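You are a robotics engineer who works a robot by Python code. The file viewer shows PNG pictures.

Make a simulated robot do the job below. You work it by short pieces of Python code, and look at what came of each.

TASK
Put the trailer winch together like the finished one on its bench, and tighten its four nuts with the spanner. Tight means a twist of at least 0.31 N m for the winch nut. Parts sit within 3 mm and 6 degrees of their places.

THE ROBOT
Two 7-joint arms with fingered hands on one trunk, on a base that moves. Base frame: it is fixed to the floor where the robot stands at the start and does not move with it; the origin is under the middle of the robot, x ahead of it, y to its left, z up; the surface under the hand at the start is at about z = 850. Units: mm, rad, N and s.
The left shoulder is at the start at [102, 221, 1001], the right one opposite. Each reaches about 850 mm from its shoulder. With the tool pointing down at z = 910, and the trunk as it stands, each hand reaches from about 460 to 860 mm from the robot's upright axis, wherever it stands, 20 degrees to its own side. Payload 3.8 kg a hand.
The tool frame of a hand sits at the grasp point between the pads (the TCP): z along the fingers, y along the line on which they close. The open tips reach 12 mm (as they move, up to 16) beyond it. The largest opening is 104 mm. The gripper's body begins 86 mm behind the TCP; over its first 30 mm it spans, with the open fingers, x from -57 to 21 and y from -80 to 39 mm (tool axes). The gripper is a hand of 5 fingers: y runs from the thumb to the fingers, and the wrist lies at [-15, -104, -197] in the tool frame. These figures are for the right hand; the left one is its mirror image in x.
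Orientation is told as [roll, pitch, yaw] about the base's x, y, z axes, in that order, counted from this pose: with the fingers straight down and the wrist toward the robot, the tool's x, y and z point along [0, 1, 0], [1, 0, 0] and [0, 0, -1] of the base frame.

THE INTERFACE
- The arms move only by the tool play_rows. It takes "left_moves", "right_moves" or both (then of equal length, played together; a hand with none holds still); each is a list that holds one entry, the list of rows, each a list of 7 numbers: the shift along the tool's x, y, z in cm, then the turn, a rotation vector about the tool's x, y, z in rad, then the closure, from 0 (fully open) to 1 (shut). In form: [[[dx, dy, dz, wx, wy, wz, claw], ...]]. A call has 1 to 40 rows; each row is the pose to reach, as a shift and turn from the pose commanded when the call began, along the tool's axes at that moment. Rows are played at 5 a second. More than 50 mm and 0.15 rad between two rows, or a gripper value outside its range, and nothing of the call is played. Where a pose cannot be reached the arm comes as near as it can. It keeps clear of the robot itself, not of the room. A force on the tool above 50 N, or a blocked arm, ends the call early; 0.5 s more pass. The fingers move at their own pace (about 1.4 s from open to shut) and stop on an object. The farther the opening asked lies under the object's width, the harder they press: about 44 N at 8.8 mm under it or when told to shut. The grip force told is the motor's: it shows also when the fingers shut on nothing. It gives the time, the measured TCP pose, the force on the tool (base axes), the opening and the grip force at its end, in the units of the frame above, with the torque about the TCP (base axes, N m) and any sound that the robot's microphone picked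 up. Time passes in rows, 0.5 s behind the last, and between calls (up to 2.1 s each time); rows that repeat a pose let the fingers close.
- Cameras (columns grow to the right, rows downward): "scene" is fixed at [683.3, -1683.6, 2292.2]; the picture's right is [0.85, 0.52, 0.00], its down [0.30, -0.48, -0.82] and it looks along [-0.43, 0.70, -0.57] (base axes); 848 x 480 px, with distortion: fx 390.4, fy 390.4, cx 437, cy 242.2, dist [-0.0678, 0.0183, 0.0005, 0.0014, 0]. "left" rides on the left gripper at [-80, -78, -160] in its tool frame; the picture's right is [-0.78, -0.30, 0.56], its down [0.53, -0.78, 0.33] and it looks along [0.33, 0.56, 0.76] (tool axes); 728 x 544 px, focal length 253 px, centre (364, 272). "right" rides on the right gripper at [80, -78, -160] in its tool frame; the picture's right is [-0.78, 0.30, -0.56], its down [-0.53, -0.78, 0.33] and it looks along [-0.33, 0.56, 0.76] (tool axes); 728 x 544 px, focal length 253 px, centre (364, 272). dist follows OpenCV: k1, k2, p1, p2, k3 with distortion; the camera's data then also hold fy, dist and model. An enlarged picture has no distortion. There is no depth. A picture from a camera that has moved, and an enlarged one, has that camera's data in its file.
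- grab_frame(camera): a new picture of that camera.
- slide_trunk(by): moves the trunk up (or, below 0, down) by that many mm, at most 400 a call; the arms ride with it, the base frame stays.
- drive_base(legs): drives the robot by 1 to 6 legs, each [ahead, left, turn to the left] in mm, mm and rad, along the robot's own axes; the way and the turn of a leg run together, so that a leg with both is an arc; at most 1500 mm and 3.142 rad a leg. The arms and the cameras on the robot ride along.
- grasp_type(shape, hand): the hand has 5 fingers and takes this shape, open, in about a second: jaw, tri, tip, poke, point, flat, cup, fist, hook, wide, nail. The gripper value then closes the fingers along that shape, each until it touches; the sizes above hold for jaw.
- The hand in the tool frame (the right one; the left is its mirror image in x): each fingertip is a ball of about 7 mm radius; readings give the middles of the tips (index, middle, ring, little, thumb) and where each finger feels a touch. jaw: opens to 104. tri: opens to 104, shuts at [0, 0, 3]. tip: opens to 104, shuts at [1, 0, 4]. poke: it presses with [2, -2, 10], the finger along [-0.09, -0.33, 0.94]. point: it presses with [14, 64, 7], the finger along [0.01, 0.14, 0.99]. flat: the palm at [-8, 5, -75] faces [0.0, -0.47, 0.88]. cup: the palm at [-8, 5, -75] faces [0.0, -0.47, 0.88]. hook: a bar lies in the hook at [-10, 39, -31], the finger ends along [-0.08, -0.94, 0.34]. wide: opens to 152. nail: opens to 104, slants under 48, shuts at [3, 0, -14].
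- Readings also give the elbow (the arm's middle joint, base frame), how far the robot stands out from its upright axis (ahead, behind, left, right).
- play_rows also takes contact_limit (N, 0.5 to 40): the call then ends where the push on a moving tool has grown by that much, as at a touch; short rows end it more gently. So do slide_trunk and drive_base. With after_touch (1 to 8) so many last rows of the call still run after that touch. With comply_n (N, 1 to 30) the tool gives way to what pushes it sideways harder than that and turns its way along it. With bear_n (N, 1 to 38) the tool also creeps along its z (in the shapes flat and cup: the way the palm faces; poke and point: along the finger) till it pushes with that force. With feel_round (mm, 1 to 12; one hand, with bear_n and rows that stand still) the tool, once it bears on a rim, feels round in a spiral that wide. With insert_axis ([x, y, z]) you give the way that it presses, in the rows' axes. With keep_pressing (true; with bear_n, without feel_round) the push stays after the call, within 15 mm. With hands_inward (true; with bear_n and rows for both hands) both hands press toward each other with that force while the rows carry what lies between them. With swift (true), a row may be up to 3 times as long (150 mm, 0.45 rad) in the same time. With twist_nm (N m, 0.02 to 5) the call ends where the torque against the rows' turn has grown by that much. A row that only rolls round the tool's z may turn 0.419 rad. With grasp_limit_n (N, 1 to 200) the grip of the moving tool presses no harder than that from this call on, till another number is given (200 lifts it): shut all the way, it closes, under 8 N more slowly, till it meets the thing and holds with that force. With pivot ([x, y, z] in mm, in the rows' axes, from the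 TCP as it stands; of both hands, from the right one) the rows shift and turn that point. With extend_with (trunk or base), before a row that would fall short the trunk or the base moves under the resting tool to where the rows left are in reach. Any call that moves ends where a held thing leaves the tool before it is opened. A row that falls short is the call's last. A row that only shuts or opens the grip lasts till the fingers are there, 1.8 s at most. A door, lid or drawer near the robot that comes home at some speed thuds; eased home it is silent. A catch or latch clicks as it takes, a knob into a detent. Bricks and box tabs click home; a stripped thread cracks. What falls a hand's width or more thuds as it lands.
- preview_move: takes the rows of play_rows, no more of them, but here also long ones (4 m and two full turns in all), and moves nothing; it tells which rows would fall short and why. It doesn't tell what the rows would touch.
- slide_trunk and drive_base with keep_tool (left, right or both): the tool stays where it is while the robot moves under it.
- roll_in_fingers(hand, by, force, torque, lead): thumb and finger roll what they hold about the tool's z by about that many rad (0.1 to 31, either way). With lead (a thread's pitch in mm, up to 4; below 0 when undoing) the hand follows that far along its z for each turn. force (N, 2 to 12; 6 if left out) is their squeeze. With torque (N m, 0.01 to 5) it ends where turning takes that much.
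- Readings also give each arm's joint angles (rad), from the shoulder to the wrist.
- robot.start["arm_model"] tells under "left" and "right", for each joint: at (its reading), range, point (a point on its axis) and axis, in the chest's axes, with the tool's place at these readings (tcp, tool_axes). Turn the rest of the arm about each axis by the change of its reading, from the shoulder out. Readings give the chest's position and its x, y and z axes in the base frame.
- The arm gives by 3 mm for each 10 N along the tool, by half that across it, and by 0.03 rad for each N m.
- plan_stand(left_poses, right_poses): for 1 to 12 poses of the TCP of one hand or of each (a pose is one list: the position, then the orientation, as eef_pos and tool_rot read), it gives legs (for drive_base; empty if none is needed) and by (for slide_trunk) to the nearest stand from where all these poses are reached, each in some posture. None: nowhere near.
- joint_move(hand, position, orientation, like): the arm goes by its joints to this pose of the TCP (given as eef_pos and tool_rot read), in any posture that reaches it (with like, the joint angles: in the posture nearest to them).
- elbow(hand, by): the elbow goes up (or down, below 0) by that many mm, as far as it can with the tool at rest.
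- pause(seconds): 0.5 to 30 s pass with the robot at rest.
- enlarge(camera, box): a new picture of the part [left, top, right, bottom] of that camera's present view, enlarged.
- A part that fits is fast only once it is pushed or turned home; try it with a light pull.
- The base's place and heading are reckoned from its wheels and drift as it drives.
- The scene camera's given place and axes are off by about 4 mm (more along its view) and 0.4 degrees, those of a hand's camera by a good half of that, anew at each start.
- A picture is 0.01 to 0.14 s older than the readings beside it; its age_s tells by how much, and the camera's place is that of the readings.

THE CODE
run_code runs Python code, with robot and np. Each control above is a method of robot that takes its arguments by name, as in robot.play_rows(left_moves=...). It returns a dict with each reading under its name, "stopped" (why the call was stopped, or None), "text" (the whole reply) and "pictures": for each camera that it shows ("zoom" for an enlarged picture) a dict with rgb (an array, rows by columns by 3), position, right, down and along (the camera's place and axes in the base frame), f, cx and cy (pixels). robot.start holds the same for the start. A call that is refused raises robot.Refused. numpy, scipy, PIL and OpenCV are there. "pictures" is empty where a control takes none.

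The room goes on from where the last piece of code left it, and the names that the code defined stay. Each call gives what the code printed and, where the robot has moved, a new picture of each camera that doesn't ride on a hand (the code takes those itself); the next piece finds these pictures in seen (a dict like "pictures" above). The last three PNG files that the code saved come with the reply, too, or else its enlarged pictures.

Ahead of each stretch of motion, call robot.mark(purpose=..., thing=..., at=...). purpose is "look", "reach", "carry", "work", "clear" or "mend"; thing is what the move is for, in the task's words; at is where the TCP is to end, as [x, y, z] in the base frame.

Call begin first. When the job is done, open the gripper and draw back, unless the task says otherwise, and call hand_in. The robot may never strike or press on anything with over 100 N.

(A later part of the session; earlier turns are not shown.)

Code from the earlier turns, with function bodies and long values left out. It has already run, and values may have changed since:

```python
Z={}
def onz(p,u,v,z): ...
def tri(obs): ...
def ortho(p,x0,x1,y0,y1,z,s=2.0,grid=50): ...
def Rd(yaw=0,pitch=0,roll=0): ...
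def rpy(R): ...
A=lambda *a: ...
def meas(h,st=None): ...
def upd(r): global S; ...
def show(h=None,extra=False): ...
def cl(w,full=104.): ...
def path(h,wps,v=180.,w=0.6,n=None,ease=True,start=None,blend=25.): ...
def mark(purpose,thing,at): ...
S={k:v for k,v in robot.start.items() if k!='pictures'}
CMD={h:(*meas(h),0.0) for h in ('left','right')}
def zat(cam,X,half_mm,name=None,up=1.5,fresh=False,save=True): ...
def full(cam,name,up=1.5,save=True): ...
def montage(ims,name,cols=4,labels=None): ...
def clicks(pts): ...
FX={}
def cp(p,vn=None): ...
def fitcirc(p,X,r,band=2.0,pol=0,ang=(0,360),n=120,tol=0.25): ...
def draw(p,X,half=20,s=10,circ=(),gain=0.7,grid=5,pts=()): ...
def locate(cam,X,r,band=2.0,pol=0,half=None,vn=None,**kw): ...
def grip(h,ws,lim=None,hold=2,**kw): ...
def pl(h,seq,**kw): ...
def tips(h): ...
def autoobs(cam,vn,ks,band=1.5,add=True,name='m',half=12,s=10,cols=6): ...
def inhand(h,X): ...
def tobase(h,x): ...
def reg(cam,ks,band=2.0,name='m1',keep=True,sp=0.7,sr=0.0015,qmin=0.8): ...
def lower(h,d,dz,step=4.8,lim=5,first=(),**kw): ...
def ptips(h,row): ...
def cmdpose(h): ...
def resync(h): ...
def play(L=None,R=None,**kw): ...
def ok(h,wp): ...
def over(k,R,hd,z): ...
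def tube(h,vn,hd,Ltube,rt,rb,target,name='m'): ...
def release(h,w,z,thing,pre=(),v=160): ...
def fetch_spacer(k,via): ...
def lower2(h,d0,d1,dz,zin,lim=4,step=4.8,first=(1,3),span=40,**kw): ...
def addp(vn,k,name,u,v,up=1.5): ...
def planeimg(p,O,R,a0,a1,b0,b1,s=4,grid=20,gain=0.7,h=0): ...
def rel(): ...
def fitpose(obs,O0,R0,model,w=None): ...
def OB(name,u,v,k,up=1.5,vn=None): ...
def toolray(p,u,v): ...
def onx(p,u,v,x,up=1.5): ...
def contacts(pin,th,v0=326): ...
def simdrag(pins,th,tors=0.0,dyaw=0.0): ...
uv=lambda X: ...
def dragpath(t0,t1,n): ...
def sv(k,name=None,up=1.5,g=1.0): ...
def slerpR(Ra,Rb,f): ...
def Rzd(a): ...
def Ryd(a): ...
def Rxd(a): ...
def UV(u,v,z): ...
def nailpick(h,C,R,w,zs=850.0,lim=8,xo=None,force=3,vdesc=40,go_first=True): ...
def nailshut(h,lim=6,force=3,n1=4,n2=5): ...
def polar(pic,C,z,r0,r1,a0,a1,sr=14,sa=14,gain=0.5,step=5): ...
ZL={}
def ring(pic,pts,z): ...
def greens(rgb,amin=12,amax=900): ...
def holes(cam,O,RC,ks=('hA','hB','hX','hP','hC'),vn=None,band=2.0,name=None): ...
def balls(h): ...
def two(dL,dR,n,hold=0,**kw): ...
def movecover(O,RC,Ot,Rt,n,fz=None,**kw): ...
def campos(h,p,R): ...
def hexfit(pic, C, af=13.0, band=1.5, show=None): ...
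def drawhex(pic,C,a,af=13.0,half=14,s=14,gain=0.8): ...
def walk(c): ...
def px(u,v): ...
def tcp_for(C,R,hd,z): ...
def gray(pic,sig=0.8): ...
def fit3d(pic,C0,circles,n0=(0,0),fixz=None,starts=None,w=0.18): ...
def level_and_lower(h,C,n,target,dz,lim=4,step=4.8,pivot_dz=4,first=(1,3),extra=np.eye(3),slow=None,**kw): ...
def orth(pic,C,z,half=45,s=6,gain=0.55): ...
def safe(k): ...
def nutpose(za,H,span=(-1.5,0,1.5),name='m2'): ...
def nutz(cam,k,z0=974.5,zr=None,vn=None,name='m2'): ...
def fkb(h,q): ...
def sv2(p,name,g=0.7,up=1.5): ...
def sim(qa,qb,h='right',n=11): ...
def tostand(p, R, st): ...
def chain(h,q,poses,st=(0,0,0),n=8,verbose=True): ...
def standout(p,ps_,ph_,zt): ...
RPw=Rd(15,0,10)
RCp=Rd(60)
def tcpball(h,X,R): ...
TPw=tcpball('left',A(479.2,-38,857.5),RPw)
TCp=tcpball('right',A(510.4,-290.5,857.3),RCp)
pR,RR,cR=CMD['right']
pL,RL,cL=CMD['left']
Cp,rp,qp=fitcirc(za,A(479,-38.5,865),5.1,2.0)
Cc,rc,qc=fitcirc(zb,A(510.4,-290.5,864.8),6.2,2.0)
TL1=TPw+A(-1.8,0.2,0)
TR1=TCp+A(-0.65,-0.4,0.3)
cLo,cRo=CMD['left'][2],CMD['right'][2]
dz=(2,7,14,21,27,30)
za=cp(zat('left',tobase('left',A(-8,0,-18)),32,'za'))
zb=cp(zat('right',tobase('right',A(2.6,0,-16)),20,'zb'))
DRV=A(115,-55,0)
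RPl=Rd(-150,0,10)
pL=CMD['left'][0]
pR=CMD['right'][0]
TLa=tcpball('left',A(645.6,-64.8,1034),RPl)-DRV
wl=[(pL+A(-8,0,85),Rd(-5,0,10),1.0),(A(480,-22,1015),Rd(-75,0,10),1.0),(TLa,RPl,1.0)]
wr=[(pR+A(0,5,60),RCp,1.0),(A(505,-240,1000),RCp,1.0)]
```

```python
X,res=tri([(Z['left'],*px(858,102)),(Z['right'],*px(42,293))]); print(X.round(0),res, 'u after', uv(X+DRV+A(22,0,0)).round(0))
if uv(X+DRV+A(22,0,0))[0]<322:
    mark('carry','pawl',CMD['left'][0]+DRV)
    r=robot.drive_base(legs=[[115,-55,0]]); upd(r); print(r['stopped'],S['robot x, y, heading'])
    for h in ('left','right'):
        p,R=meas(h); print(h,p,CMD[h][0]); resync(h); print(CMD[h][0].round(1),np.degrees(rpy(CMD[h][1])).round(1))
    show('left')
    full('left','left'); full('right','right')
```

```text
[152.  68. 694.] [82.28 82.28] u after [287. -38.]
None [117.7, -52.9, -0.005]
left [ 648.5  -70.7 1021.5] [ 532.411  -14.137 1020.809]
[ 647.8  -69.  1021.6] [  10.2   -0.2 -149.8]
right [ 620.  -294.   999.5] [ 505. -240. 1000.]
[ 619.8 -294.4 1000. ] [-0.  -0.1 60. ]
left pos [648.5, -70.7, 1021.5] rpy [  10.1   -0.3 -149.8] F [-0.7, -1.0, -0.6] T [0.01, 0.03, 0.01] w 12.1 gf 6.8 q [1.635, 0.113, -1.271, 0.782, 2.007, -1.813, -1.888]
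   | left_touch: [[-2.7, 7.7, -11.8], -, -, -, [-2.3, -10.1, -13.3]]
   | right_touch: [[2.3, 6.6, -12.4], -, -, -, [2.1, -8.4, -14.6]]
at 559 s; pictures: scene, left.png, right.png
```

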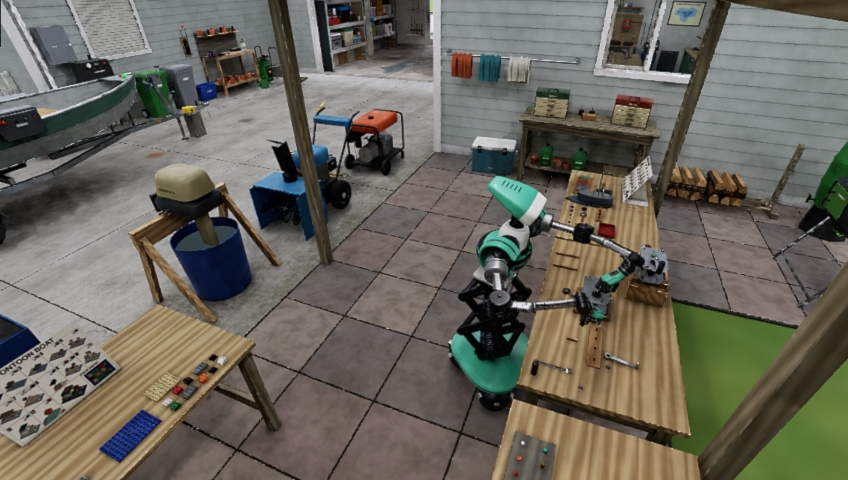

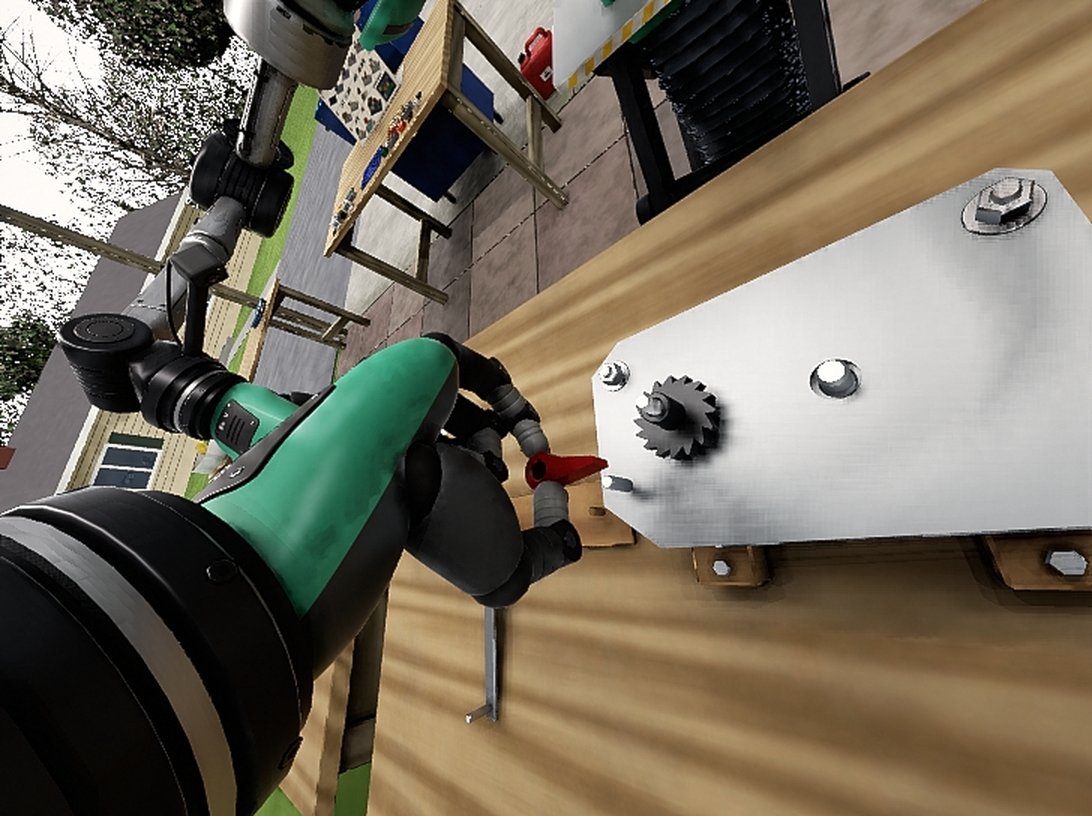

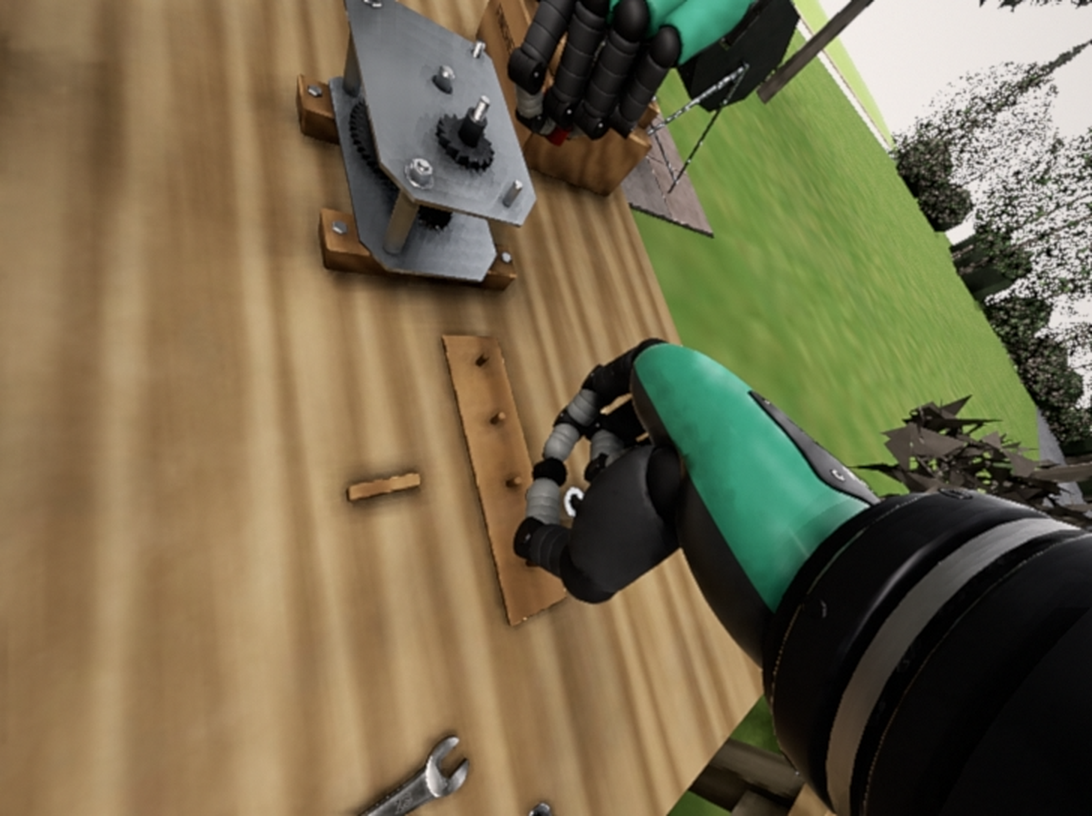

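```python
FX['pawl']=A(645.6,-64.8,986.0)
ims=[];OFF={}
for k,r0 in (('pawl',2.97),('pin',2.97),('axle',4.45),('studB',2.97),('studC',2.97)):
    z=cp(zat('left',FX[k],14,'tmp',save=False)); Cq,rq,qq=fitcirc(z,FX[k],r0,3.0); OFF[k]=Cq-FX[k]; print(k,OFF[k].round(2),round(rq,2),round(qq,2)); ims.append(draw(z,Cq,10,12,[(Cq,rq)]))
montage(ims,'m2',cols=5)
za=cp(zat('left',tobase('left',A(-14,0,-18)),28,'tmp',save=False)); sv2(za,'za',0.55)
zb=cp(zat('right',tobase('left',A(-10,0,-14)),28,'tmp',save=False)); sv2(zb,'zb',0.55)
```

```text
pawl [1.4  2.19 0.  ] 3.14 0.83
pin [0.96 2.77 0.  ] 2.96 1.0
axle [1.08 2.13 0.  ] 4.44 1.0
studB [0.71 1.98 0.  ] 3.57 0.7
studC [1.03 2.76 0.  ] 3.06 0.85
at 559 s; pictures: m2.png, za.png, zb.png
```

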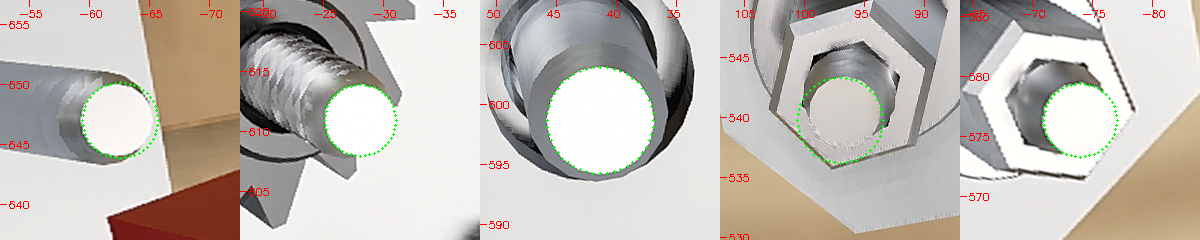

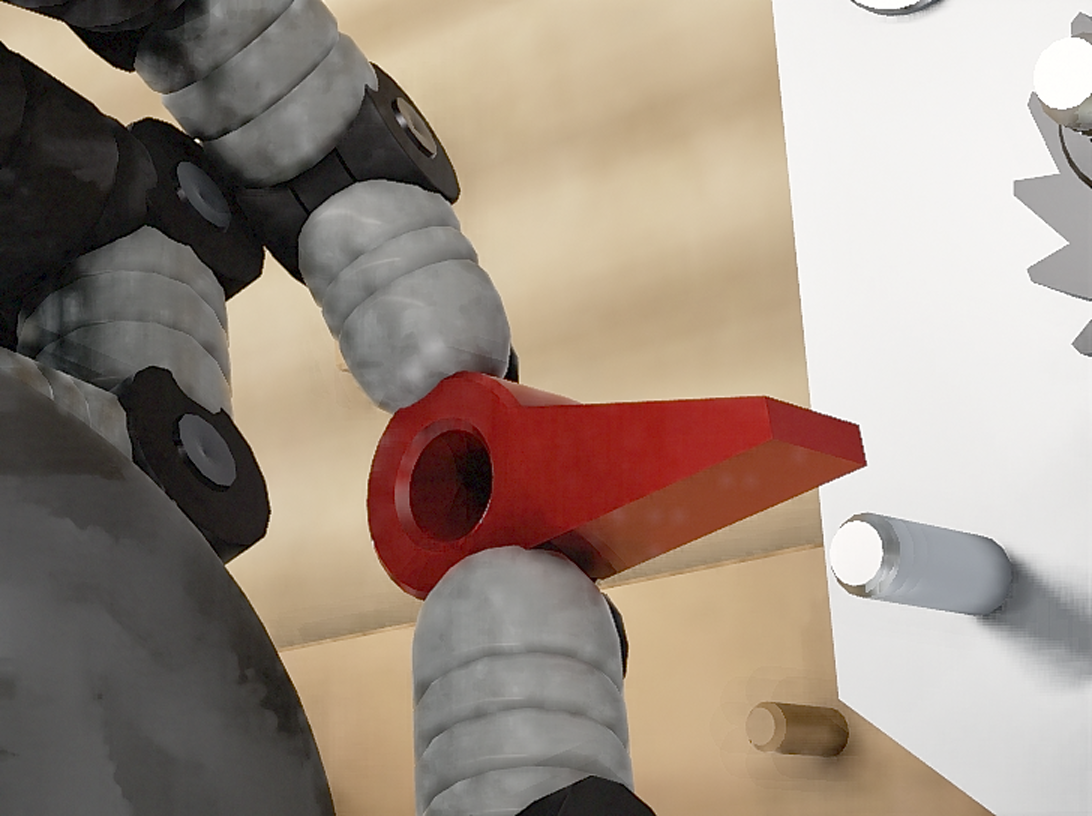

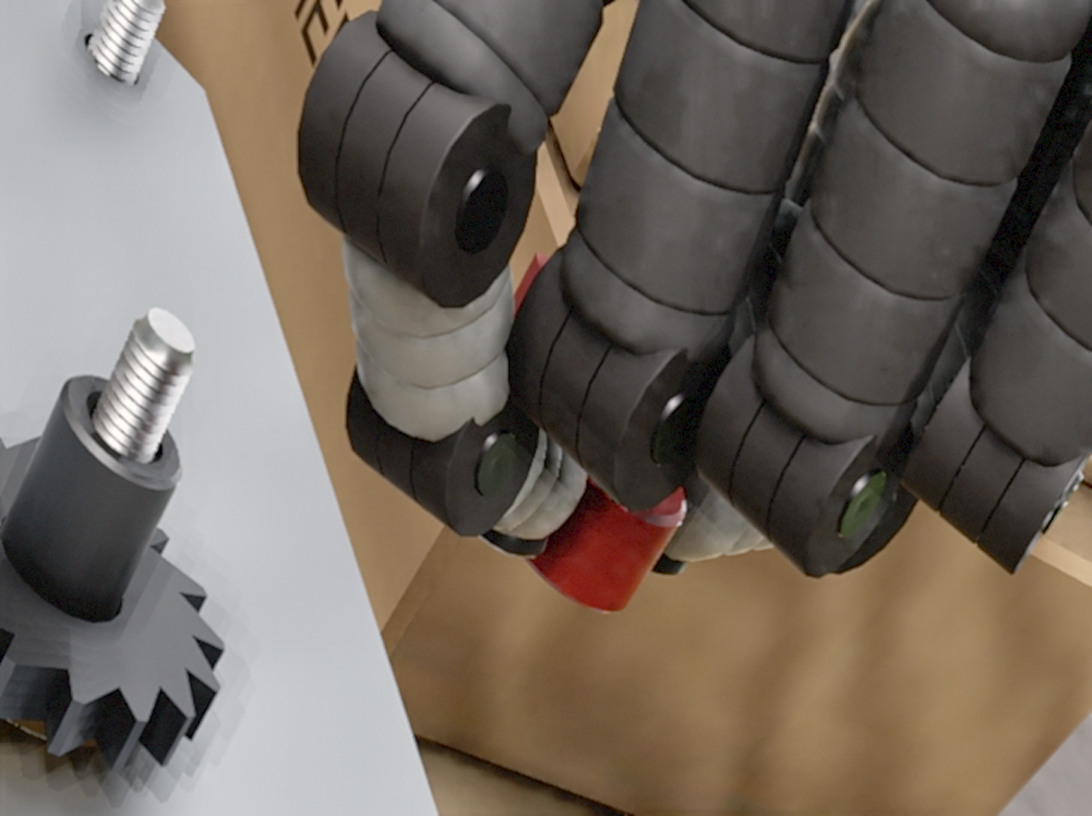

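```python
pl_,Rl_=meas('left')
zt=pl_[2]+19.8
c,a,e=ring(za,[(455,418),(425,425),(403,452),(394,490),(403,525),(430,548),(465,538),(490,505),(494,460),(482,430)],zt); print(c.round(2),e)
c2,a,e=ring(za,[(470,372),(440,385),(390,420),(370,470),(371,530),(385,570),(415,596),(500,380)],zt-0.7); print(c2.round(2),e)
for q,z in (((765,397),zt),((772,441),zt),((859,425),zt-11.5),((866,465),zt-11.5)):
    X=onz(za,*px(*q),z); d=X[:2]-c[:2]; print(X.round(2),np.linalg.norm(d).round(2),np.degrees(np.arctan2(d[1],d[0])).round(1))
Cp,rp,qp=fitcirc(za,FX['pawl']+A(1.4,2.3,0),2.97,1.0); print(Cp.round(2),rp,qp)
c3,a,e=ring(za,[(858,521),(838,530),(830,553),(838,578),(858,586),(878,573),(884,552),(876,528)],986); print(c3.round(2),e)
c4,a,e=ring(za,[(985,536),(1005,550),(1012,575),(1004,602),(982,615)],964.5); print(c4.round(2),e)
```

```text
[647.35 -61.56   5.2 ] 0.30553716310516954
[647.68 -61.64   8.84] 0.6876790326830307
[ 641.71  -31.54 1041.3 ] 30.55 100.6
[ 644.69  -30.76 1041.3 ] 30.92 94.9
[ 641.96  -31.85 1029.8 ] 30.2 100.3
[ 644.8   -31.11 1029.8 ] 30.56 94.8
[647.02 -62.27 986.  ] 2.9373568304149846 0.8916666666666667
[647.07 -62.17   3.03] 0.07022039029820393
[647.06 -62.58   3.93] 0.04161987404073919
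at 559 s; pictures: none, as the robot has not moved
```

```python
mark('carry','pawl',CMD['left'][0]-A(0,0,66))
r=level_and_lower('left',A(647.55,-61.85,1033.8),A(-0.008,0.012,1)/np.linalg.norm(A(-0.008,0.012,1)),(647.05,-62.3),68,lim=2.5,step=4.9,extra=Rzd(2.3),first=(1.5,5)); show('left')
za=cp(zat('left',A(645,-50,972),32,'tmp',save=False)); sv2(za,'za',0.6)
```

```text
shift [-0.53 -0.4   0.  ]
went down 64.4
STOPPED: stopped in row 15 (left hand): the force on the tool changed by as much as was asked; the commanded pose now lies on the row's line, as far along as the tool got
left pos [646.4, -69.7, 957.2] rpy [   9.2   -0.3 -147.7] F [0.1, 1.6, -1.0] T [-0.02, 0.0, -0.03] w 12.1 gf 6.7 q [1.527, 0.122, -1.283, 0.796, 1.939, -1.731, -1.908]
   | left_touch: [[-3.8, 7.9, -11.7], -, -, -, [-3.0, -9.9, -13.7]]
   | right_touch: [[2.4, 6.4, -12.2], -, -, -, [1.5, -9.5, -14.5]]
   | left joints allow a turn about the tool's z of: [1.047, -4.712]
   | stopped in row 15 (left hand): the force on the tool changed by as much as was asked; the commanded pose now lies on the row's line, as far along as the tool got
at 563 s; pictures: scene, za.png
```

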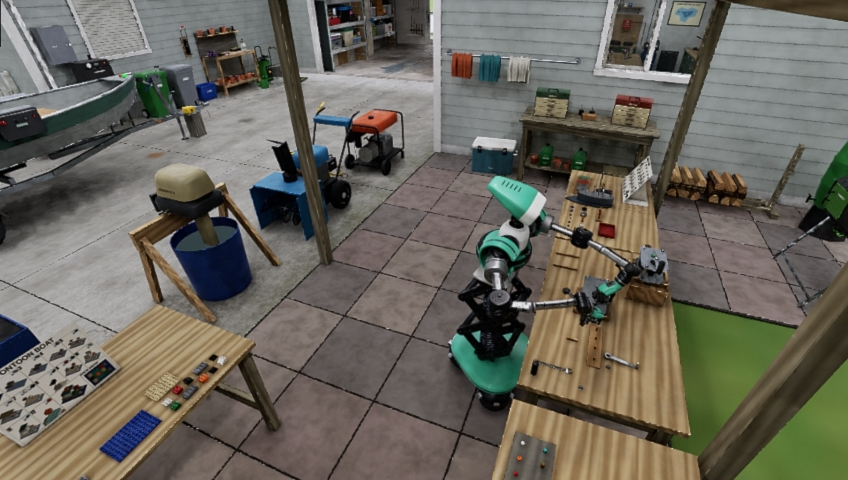

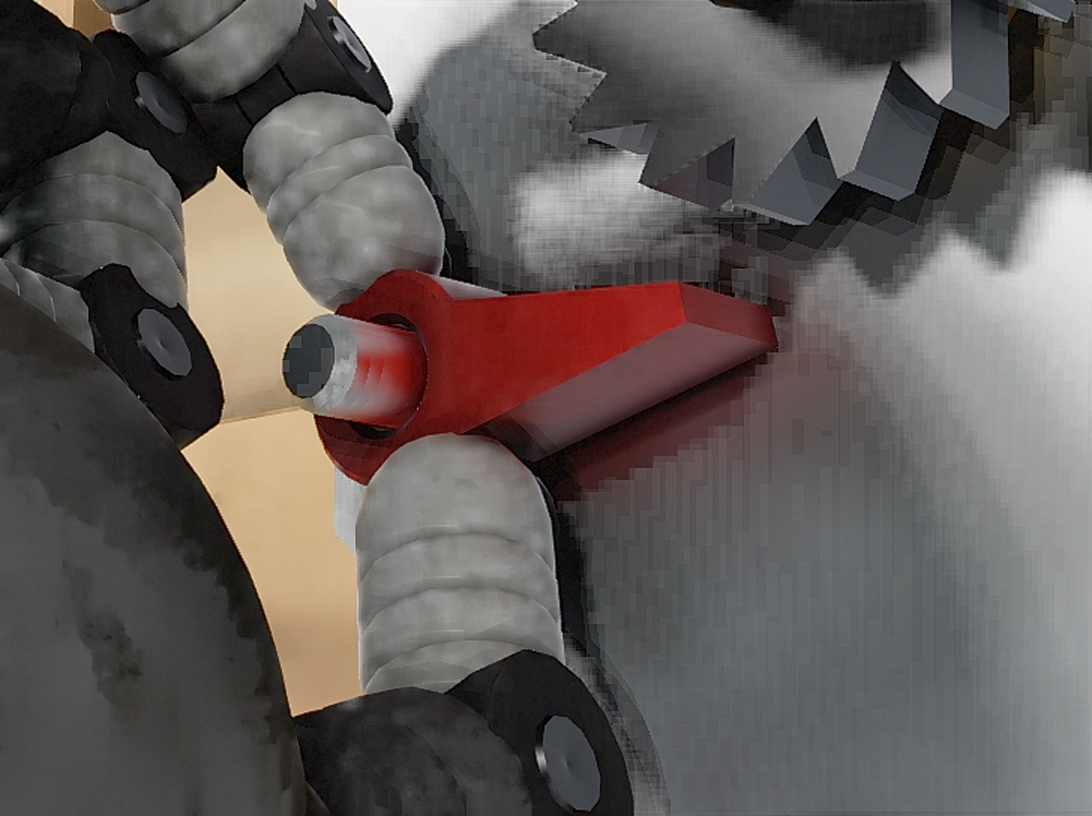

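```python
FX0={k:v.copy() for k,v in FX.items()}
for k in FX: FX[k]=FX0[k]+A(1.0,2.3,0)
FX['pawl']=A(646.8,-62.5,986)
pL,RL,cL=CMD['left']; pR,RR,cR=CMD['right']; co=cl(23)
wl=[(pL+A(0,0,62),RL,co),(A(615,90,1040),Rd(-95,0,5),co),(A(560,320,1020),Rd(-20),cl(36))]
Tc=tcp_for(FX['pawl'],RCp,A(2.4,-1.4,0),982.0)
wr=[(Tc+A(-2,-25,28),RCp,1.0),(Tc,RCp,1.0)]
if ok('left',wl) and ok('right',wr):
    mark('clear','pawl',wl[-1][0])
    sl=[(pL+A(0,0,0.3),RL,co)]*3+path('left',wl,n=27,start=(pL+A(0,0,0.3),RL,co),blend=15)
    sr=[(pR,RR,1.0)]*13+path('right',wr,n=17,blend=15)
    r=play(L=sl,R=sr); show('left'); show('right')
za=cp(zat('right',FX['pawl'],22,'tmp',save=False)); sv2(za,'za',0.55)
zb=cp(zat('right',A(640,-45,975),45,'tmp',save=False)); sv2(zb,'zb',0.6)
```

```text
left pos [560.5, 321.3, 1020.2] rpy [  0.   -0.2 -20.1] F [0.4, 1.1, 0.5] T [0.02, -0.01, 0.01] w 34.7 gf 0.0 q [1.353, 1.702, -1.136, 2.053, 1.646, -0.997, 0.017]
   | right_touch: [[1.7, 4.7, -11.9], -, -, -, [2.2, -9.1, -14.5]]
   | left joints allow a turn about the tool's z of: [2.967, -1.571]
   | right joints allow a turn about the tool's z of: [3.142, -1.571]
right pos [648.9, -61.3, 982.1] rpy [-0.1 -0.2 60. ] F [-0.1, 0.0, -0.1] T [0.01, 0.05, -0.02] w 9.2 gf 7.0 q [1.571, 0.618, -1.419, 1.637, 1.513, -1.018, -0.045]
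   | right_touch: [[1.7, 4.7, -11.9], -, -, -, [2.2, -9.1, -14.5]]
   | left joints allow a turn about the tool's z of: [2.967, -1.571]
   | right joints allow a turn about the tool's z of: [3.142, -1.571]
at 570 s; pictures: scene, za.png, zb.png
```

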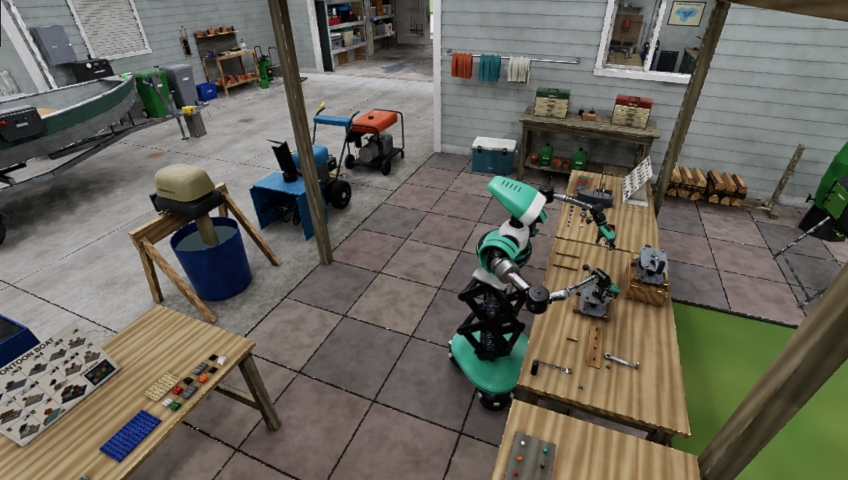

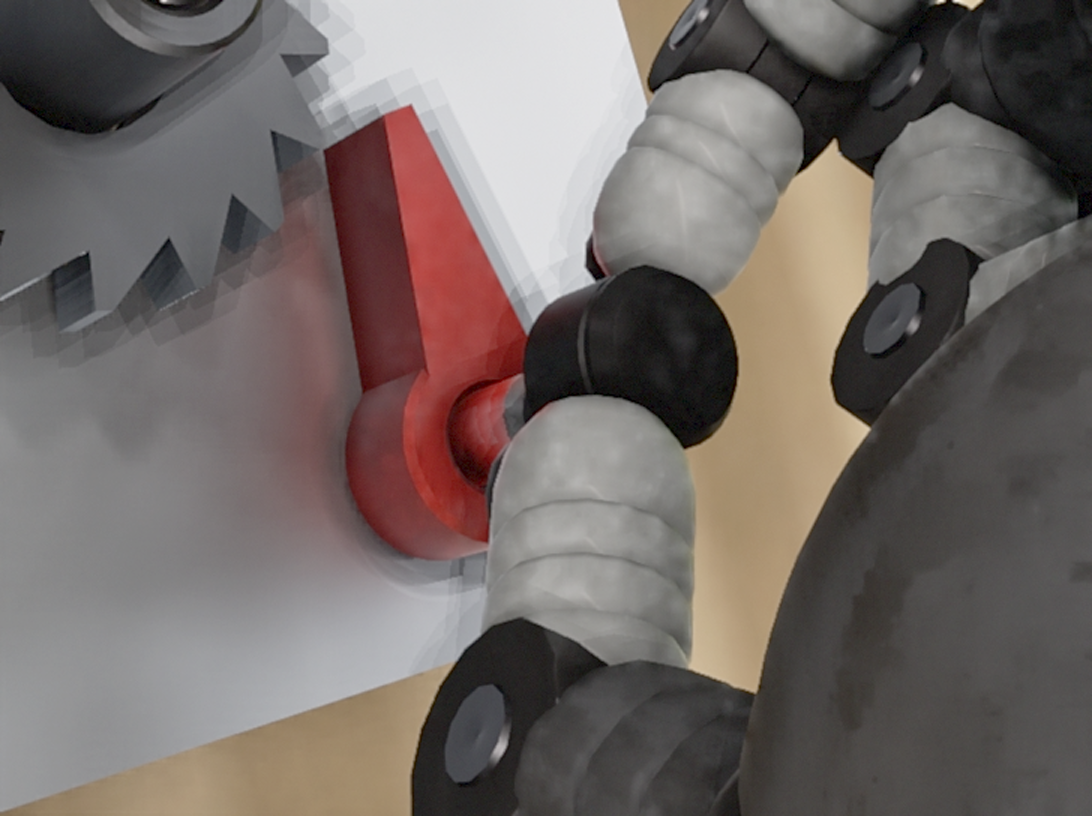

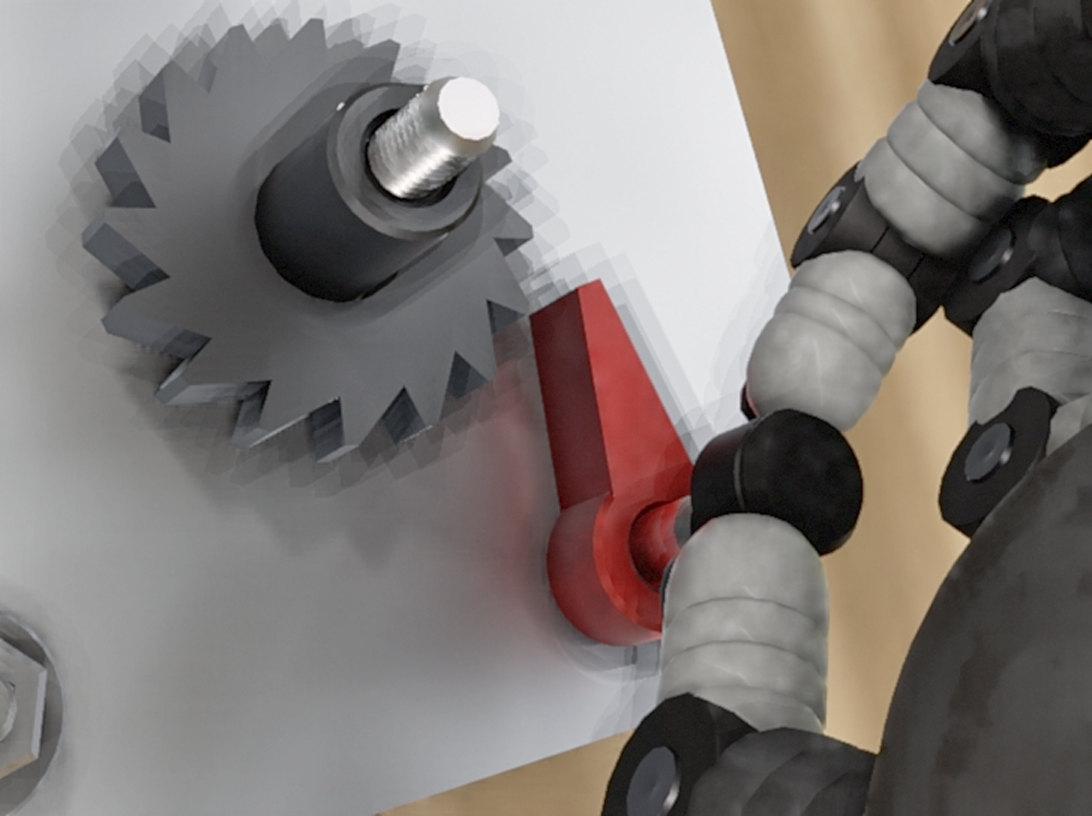

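```python
pr,Rr=meas('right'); zt=pr[2]+21.3
c,a,e=ring(za,[(505,378),(475,383),(454,405),(447,435),(458,468),(484,492)],976); print('hole',c.round(2),e)
c1,a,e=ring(za,[(360,400),(348,440),(352,490),(378,535),(420,558),(462,555)],964.8); print('base',c1.round(2),e)
for q,z in (((385,116),976),((411,105),976),((324,151),964.5)):
    X=onz(za,*px(*q),z); d=X[:2]-c[:2]; print(X.round(2),np.linalg.norm(d).round(2),np.degrees(np.arctan2(d[1],d[0])).round(1))
c2,a,e=ring(za,[(650,266),(700,283),(728,320),(738,365),(728,412),(700,445)],zt-0.5); print('cap top',c2.round(2),e)
c3,a,e=ring(za,[(607,283),(585,308),(579,345),(587,390)],zt-3.5); print('groove',c3.round(2),e)
c4,a,e=ring(za,[(560,299),(535,322),(525,355),(526,395)],zt-11.5); print('cap bottom',c4.round(2),e)
Cp,rp,qp=fitcirc(zb,FX['pin'],2.97,2.0); print((Cp-FX['pin']).round(2),rp,qp)
montage([draw(za,A(c[0],c[1],976),12,14,[(A(c[0],c[1],976),c[2])]),draw(za,A(c2[0],c2[1],zt-.5),12,14,[(A(c2[0],c2[1],zt-.5),c2[2])],gain=.4),draw(za,A(c2[0],c2[1],zt-11.5),12,14,[(A(c2[0],c2[1],zt-11.5),7)],gain=.4),draw(za,A(c[0],c[1],986),12,14,[(A(c[0],c[1],986),3)])],'m2')
```

```text
hole [647.85 -64.76   5.25] 0.10506909402816689
base [647.48 -64.96   8.94] 0.10573395706953548
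[639.59 -35.65 976.  ] 30.25 105.8
[642.43 -34.49 976.  ] 30.75 100.1
[639.4 -35.7 964.5] 30.26 106.2
cap top [646.92 -63.04   7.34] 0.1480877735891255
groove [647.77 -62.6    7.  ] 0.0929751233570606
cap bottom [648.12 -62.85   7.48] 0.06836752665964596
[-0.18 -1.06  0.  ] 2.9942602192164514 1.0
at 570 s; pictures: m2.png
```

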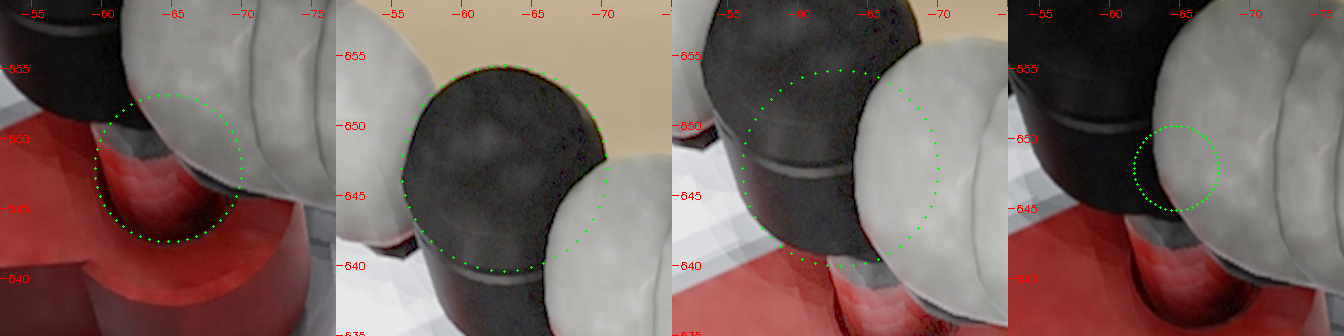

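```python
z0=CMD['right'][0][2]; mark('carry','cap',CMD['right'][0]-A(0,0,15))
r=lower('right',(-0.1,-1.9),17,step=2.5,lim=3,first=(0.5,2)); show('right'); print(z0-CMD['right'][0][2]); print(r['text'][-200:])
za=cp(zat('right',FX['pawl']-A(0,0,5),22,'tmp',save=False)); sv2(za,'za',0.55)
```

```text
STOPPED: stopped in row 8 (right hand): the force on the tool changed by as much as was asked; the commanded pose now lies on the row's line, as far along as the tool got
right pos [648.7, -64.3, 966.4] rpy [-0.1 -0.2 60. ] F [0.6, 0.0, 1.3] T [0.07, 0.02, 0.01] w 9.9 gf 7.3 q [1.557, 0.627, -1.447, 1.641, 1.504, -0.981, -0.051]
   | right_touch: [[1.9, 6.6, -11.4], -, -, -, [2.1, -8.3, -14.8]]
   | right joints allow a turn about the tool's z of: [3.142, -1.745]
   | stopped in row 8 (right hand): the force on the tool changed by as much as was asked; the commanded pose now lies on the row's line, as far along as the tool got
15.0
005, 1.0, 0.0], [0.1103, 0.0, 0.9939]]
stopped in row 8 (right hand): the force on the tool changed by as much as was asked; the commanded pose now lies on the row's line, as far along as the tool got
at 573 s; pictures: scene, za.png
```

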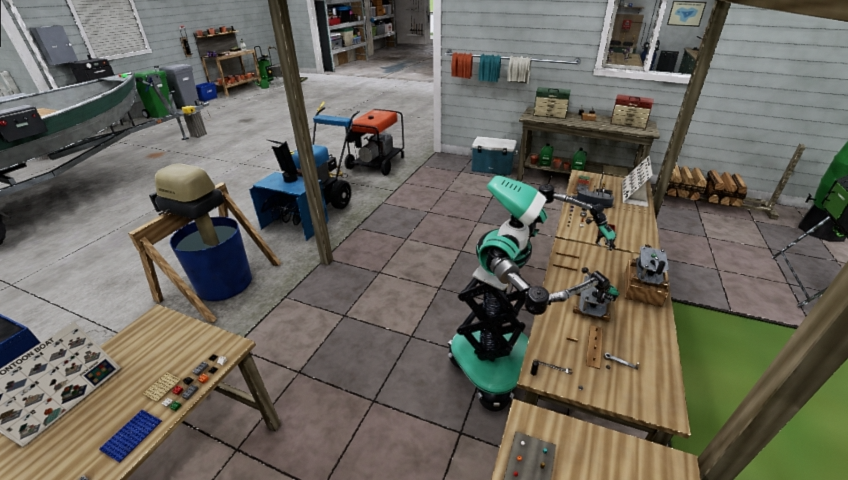

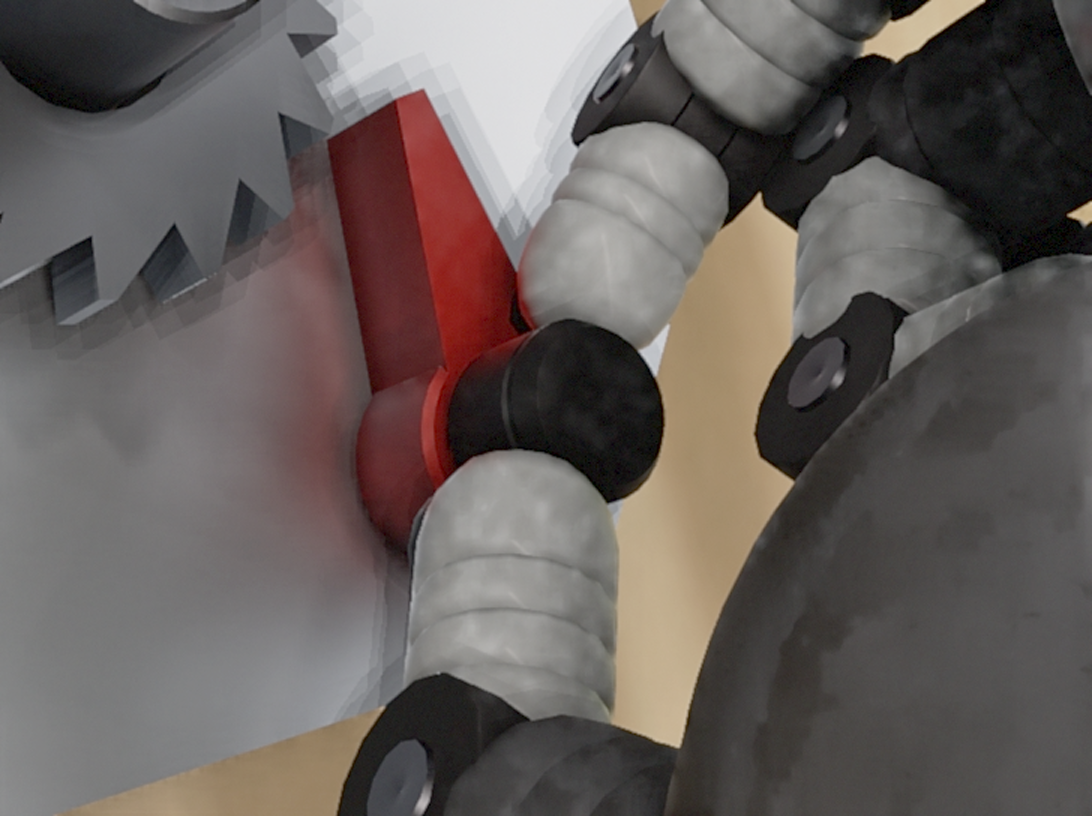

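```python
mark('work','cap',CMD['right'][0]-A(0,0,1))
p,R,c=CMD['right']
r=pl('right',[(p,R,c)]*5,bear_n=9); show('right'); print(r['text'][-300:])
zb=cp(zat('right',FX['pawl']-A(0,0,5),22,'tmp',save=False)); sv2(zb,'zb',0.55)
```

```text
right pos [649.0, -63.7, 966.2] rpy [-0.1 -0.4 59.8] F [-0.4, -1.2, 9.0] T [0.03, -0.02, -0.02] w 10.7 gf 7.4 q [1.553, 0.627, -1.447, 1.641, 1.499, -0.974, -0.051]
   | left_mean force: [-0.24, 0.01, -0.11]
   | right_mean force: [0.16, -0.66, 5.75]
   | right_touch: [[3.2, 6.7, -10.2], -, -, -, [1.1, -9.7, -13.4]]
   | right joints allow a turn about the tool's z of: [3.142, -1.571]
rn about the tool's z of: [3.142, -1.571]
trunk travel left (down, up): [-252.0, 205.0]
robot x, y, heading: [117.4, -52.8, -0.005]
stands out: [599.0, 375.0, 577.0, 438.0]
chest position: [115.3, -53.9, 1181.2]
chest axes: [[0.994, -0.0005, -0.1095], [0.0005, 1.0, 0.0001], [0.1095, -0.0001, 0.994]]
at 574 s; pictures: scene, zb.png
```

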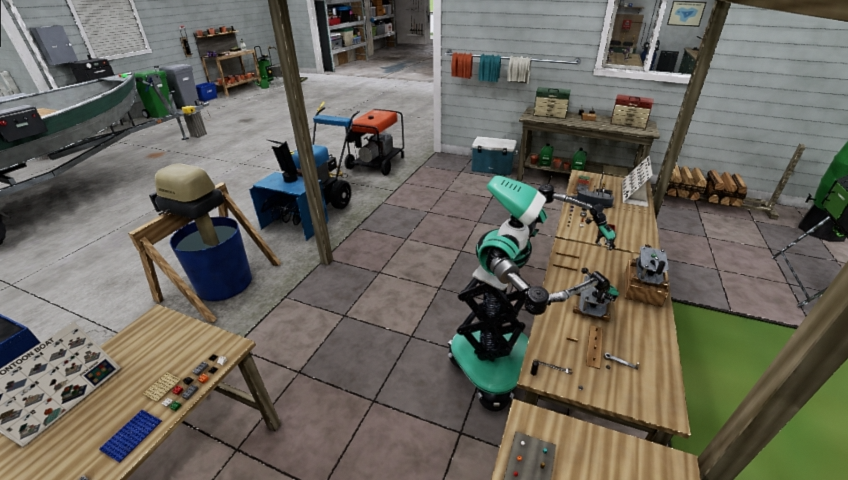

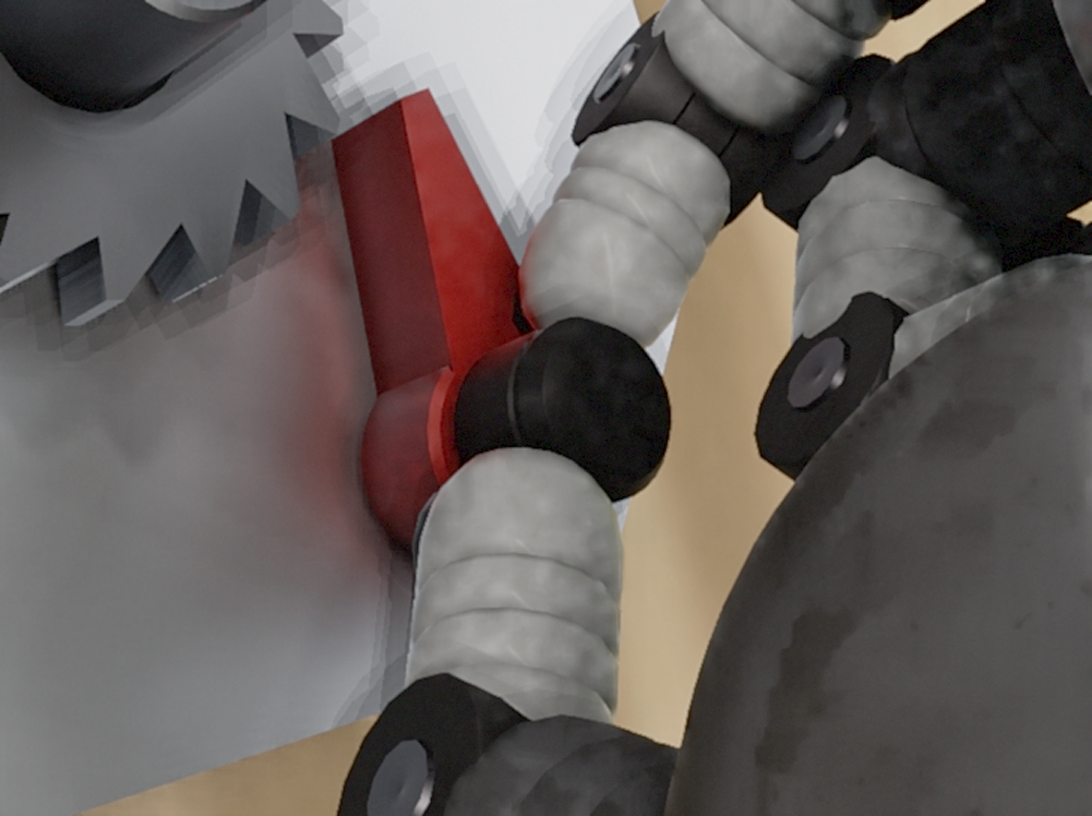

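```python
g=lambda k: Z[ZL[k]] if isinstance(ZL[k],str) else ZL[k]
ims=[ortho(p,660,880,-420,-240,856,s=3,grid=20) for p in (g('nut3'),Z['right'],Z['left'])]
montage(ims,'m1',cols=3)
zs=zat('scene',A(740,-370,850),130,'zs')
```

```text
at 574 s; pictures: m1.png, zs.png
```

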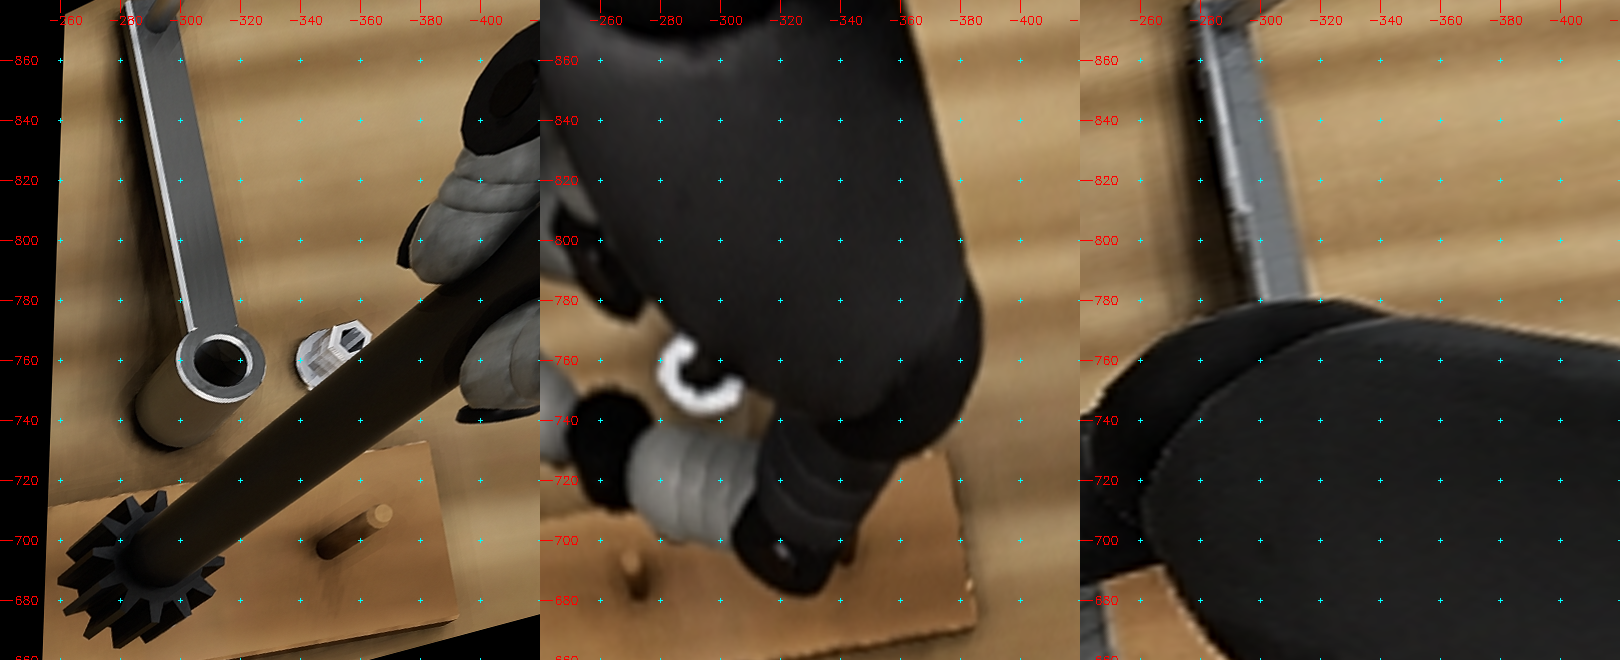

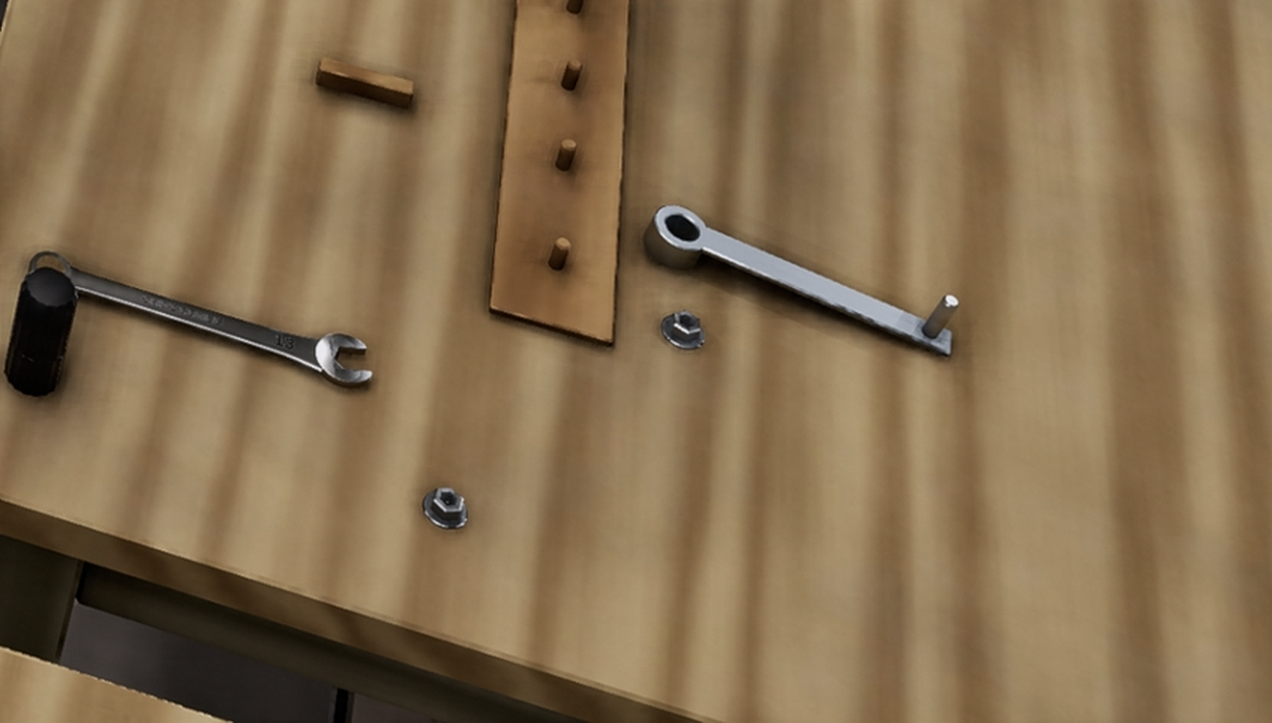

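```python
pR,RR,cR=CMD['right']; co=cl(22)
Rn=Rd(18); Cn=A(760+1,-349+2,0); Tn=Cn-Rn@A(2.6,-0.6,0); Tn[2]=868
pm=meas('right')[0]; p1=A(pR[0],pR[1],967.5)
wr=[(p1+A(0,-2,32),RR,co),(A(720,-230,980),Rd(35),cl(27)),(Tn+A(-3,6,45),Rn,cl(27)),(Tn,Rn,cl(27))]
if ok('right',wr):
    mark('reach','nut',Tn)
    sr=[(pR+A(0,0,1.2),RR,co),(p1,RR,co),(p1,RR,co)]+path('right',wr,n=16,start=(p1,RR,co),blend=15)
    r=play(R=sr); show('right')
za=cp(zat('right',Cn+A(0,0,858),20,'tmp',save=False)); sv2(za,'za',0.7)
out=nutpose(za,Cn+A(0,0,862.2),span=(0,)); full('right','right')
```

```text
right pos [760.1, -350.2, 867.5] rpy [ 0.1  0.2 17.8] F [0.5, 0.7, -0.4] T [-0.03, 0.0, 0.03] w 25.6 gf 0.1 q [1.415, 0.899, -1.48, 1.269, 1.395, -0.766, 0.086]
   | right joints allow a turn about the tool's z of: [2.094, -0.873]
   | heard: snap
0 top [ 761.04 -348.83  862.2 ] 16.7 34.4 flange [ 761.02 -347.83  854.  ] 10.42 0.75
at 578 s; pictures: scene, za.png, m2.png, right.png
```

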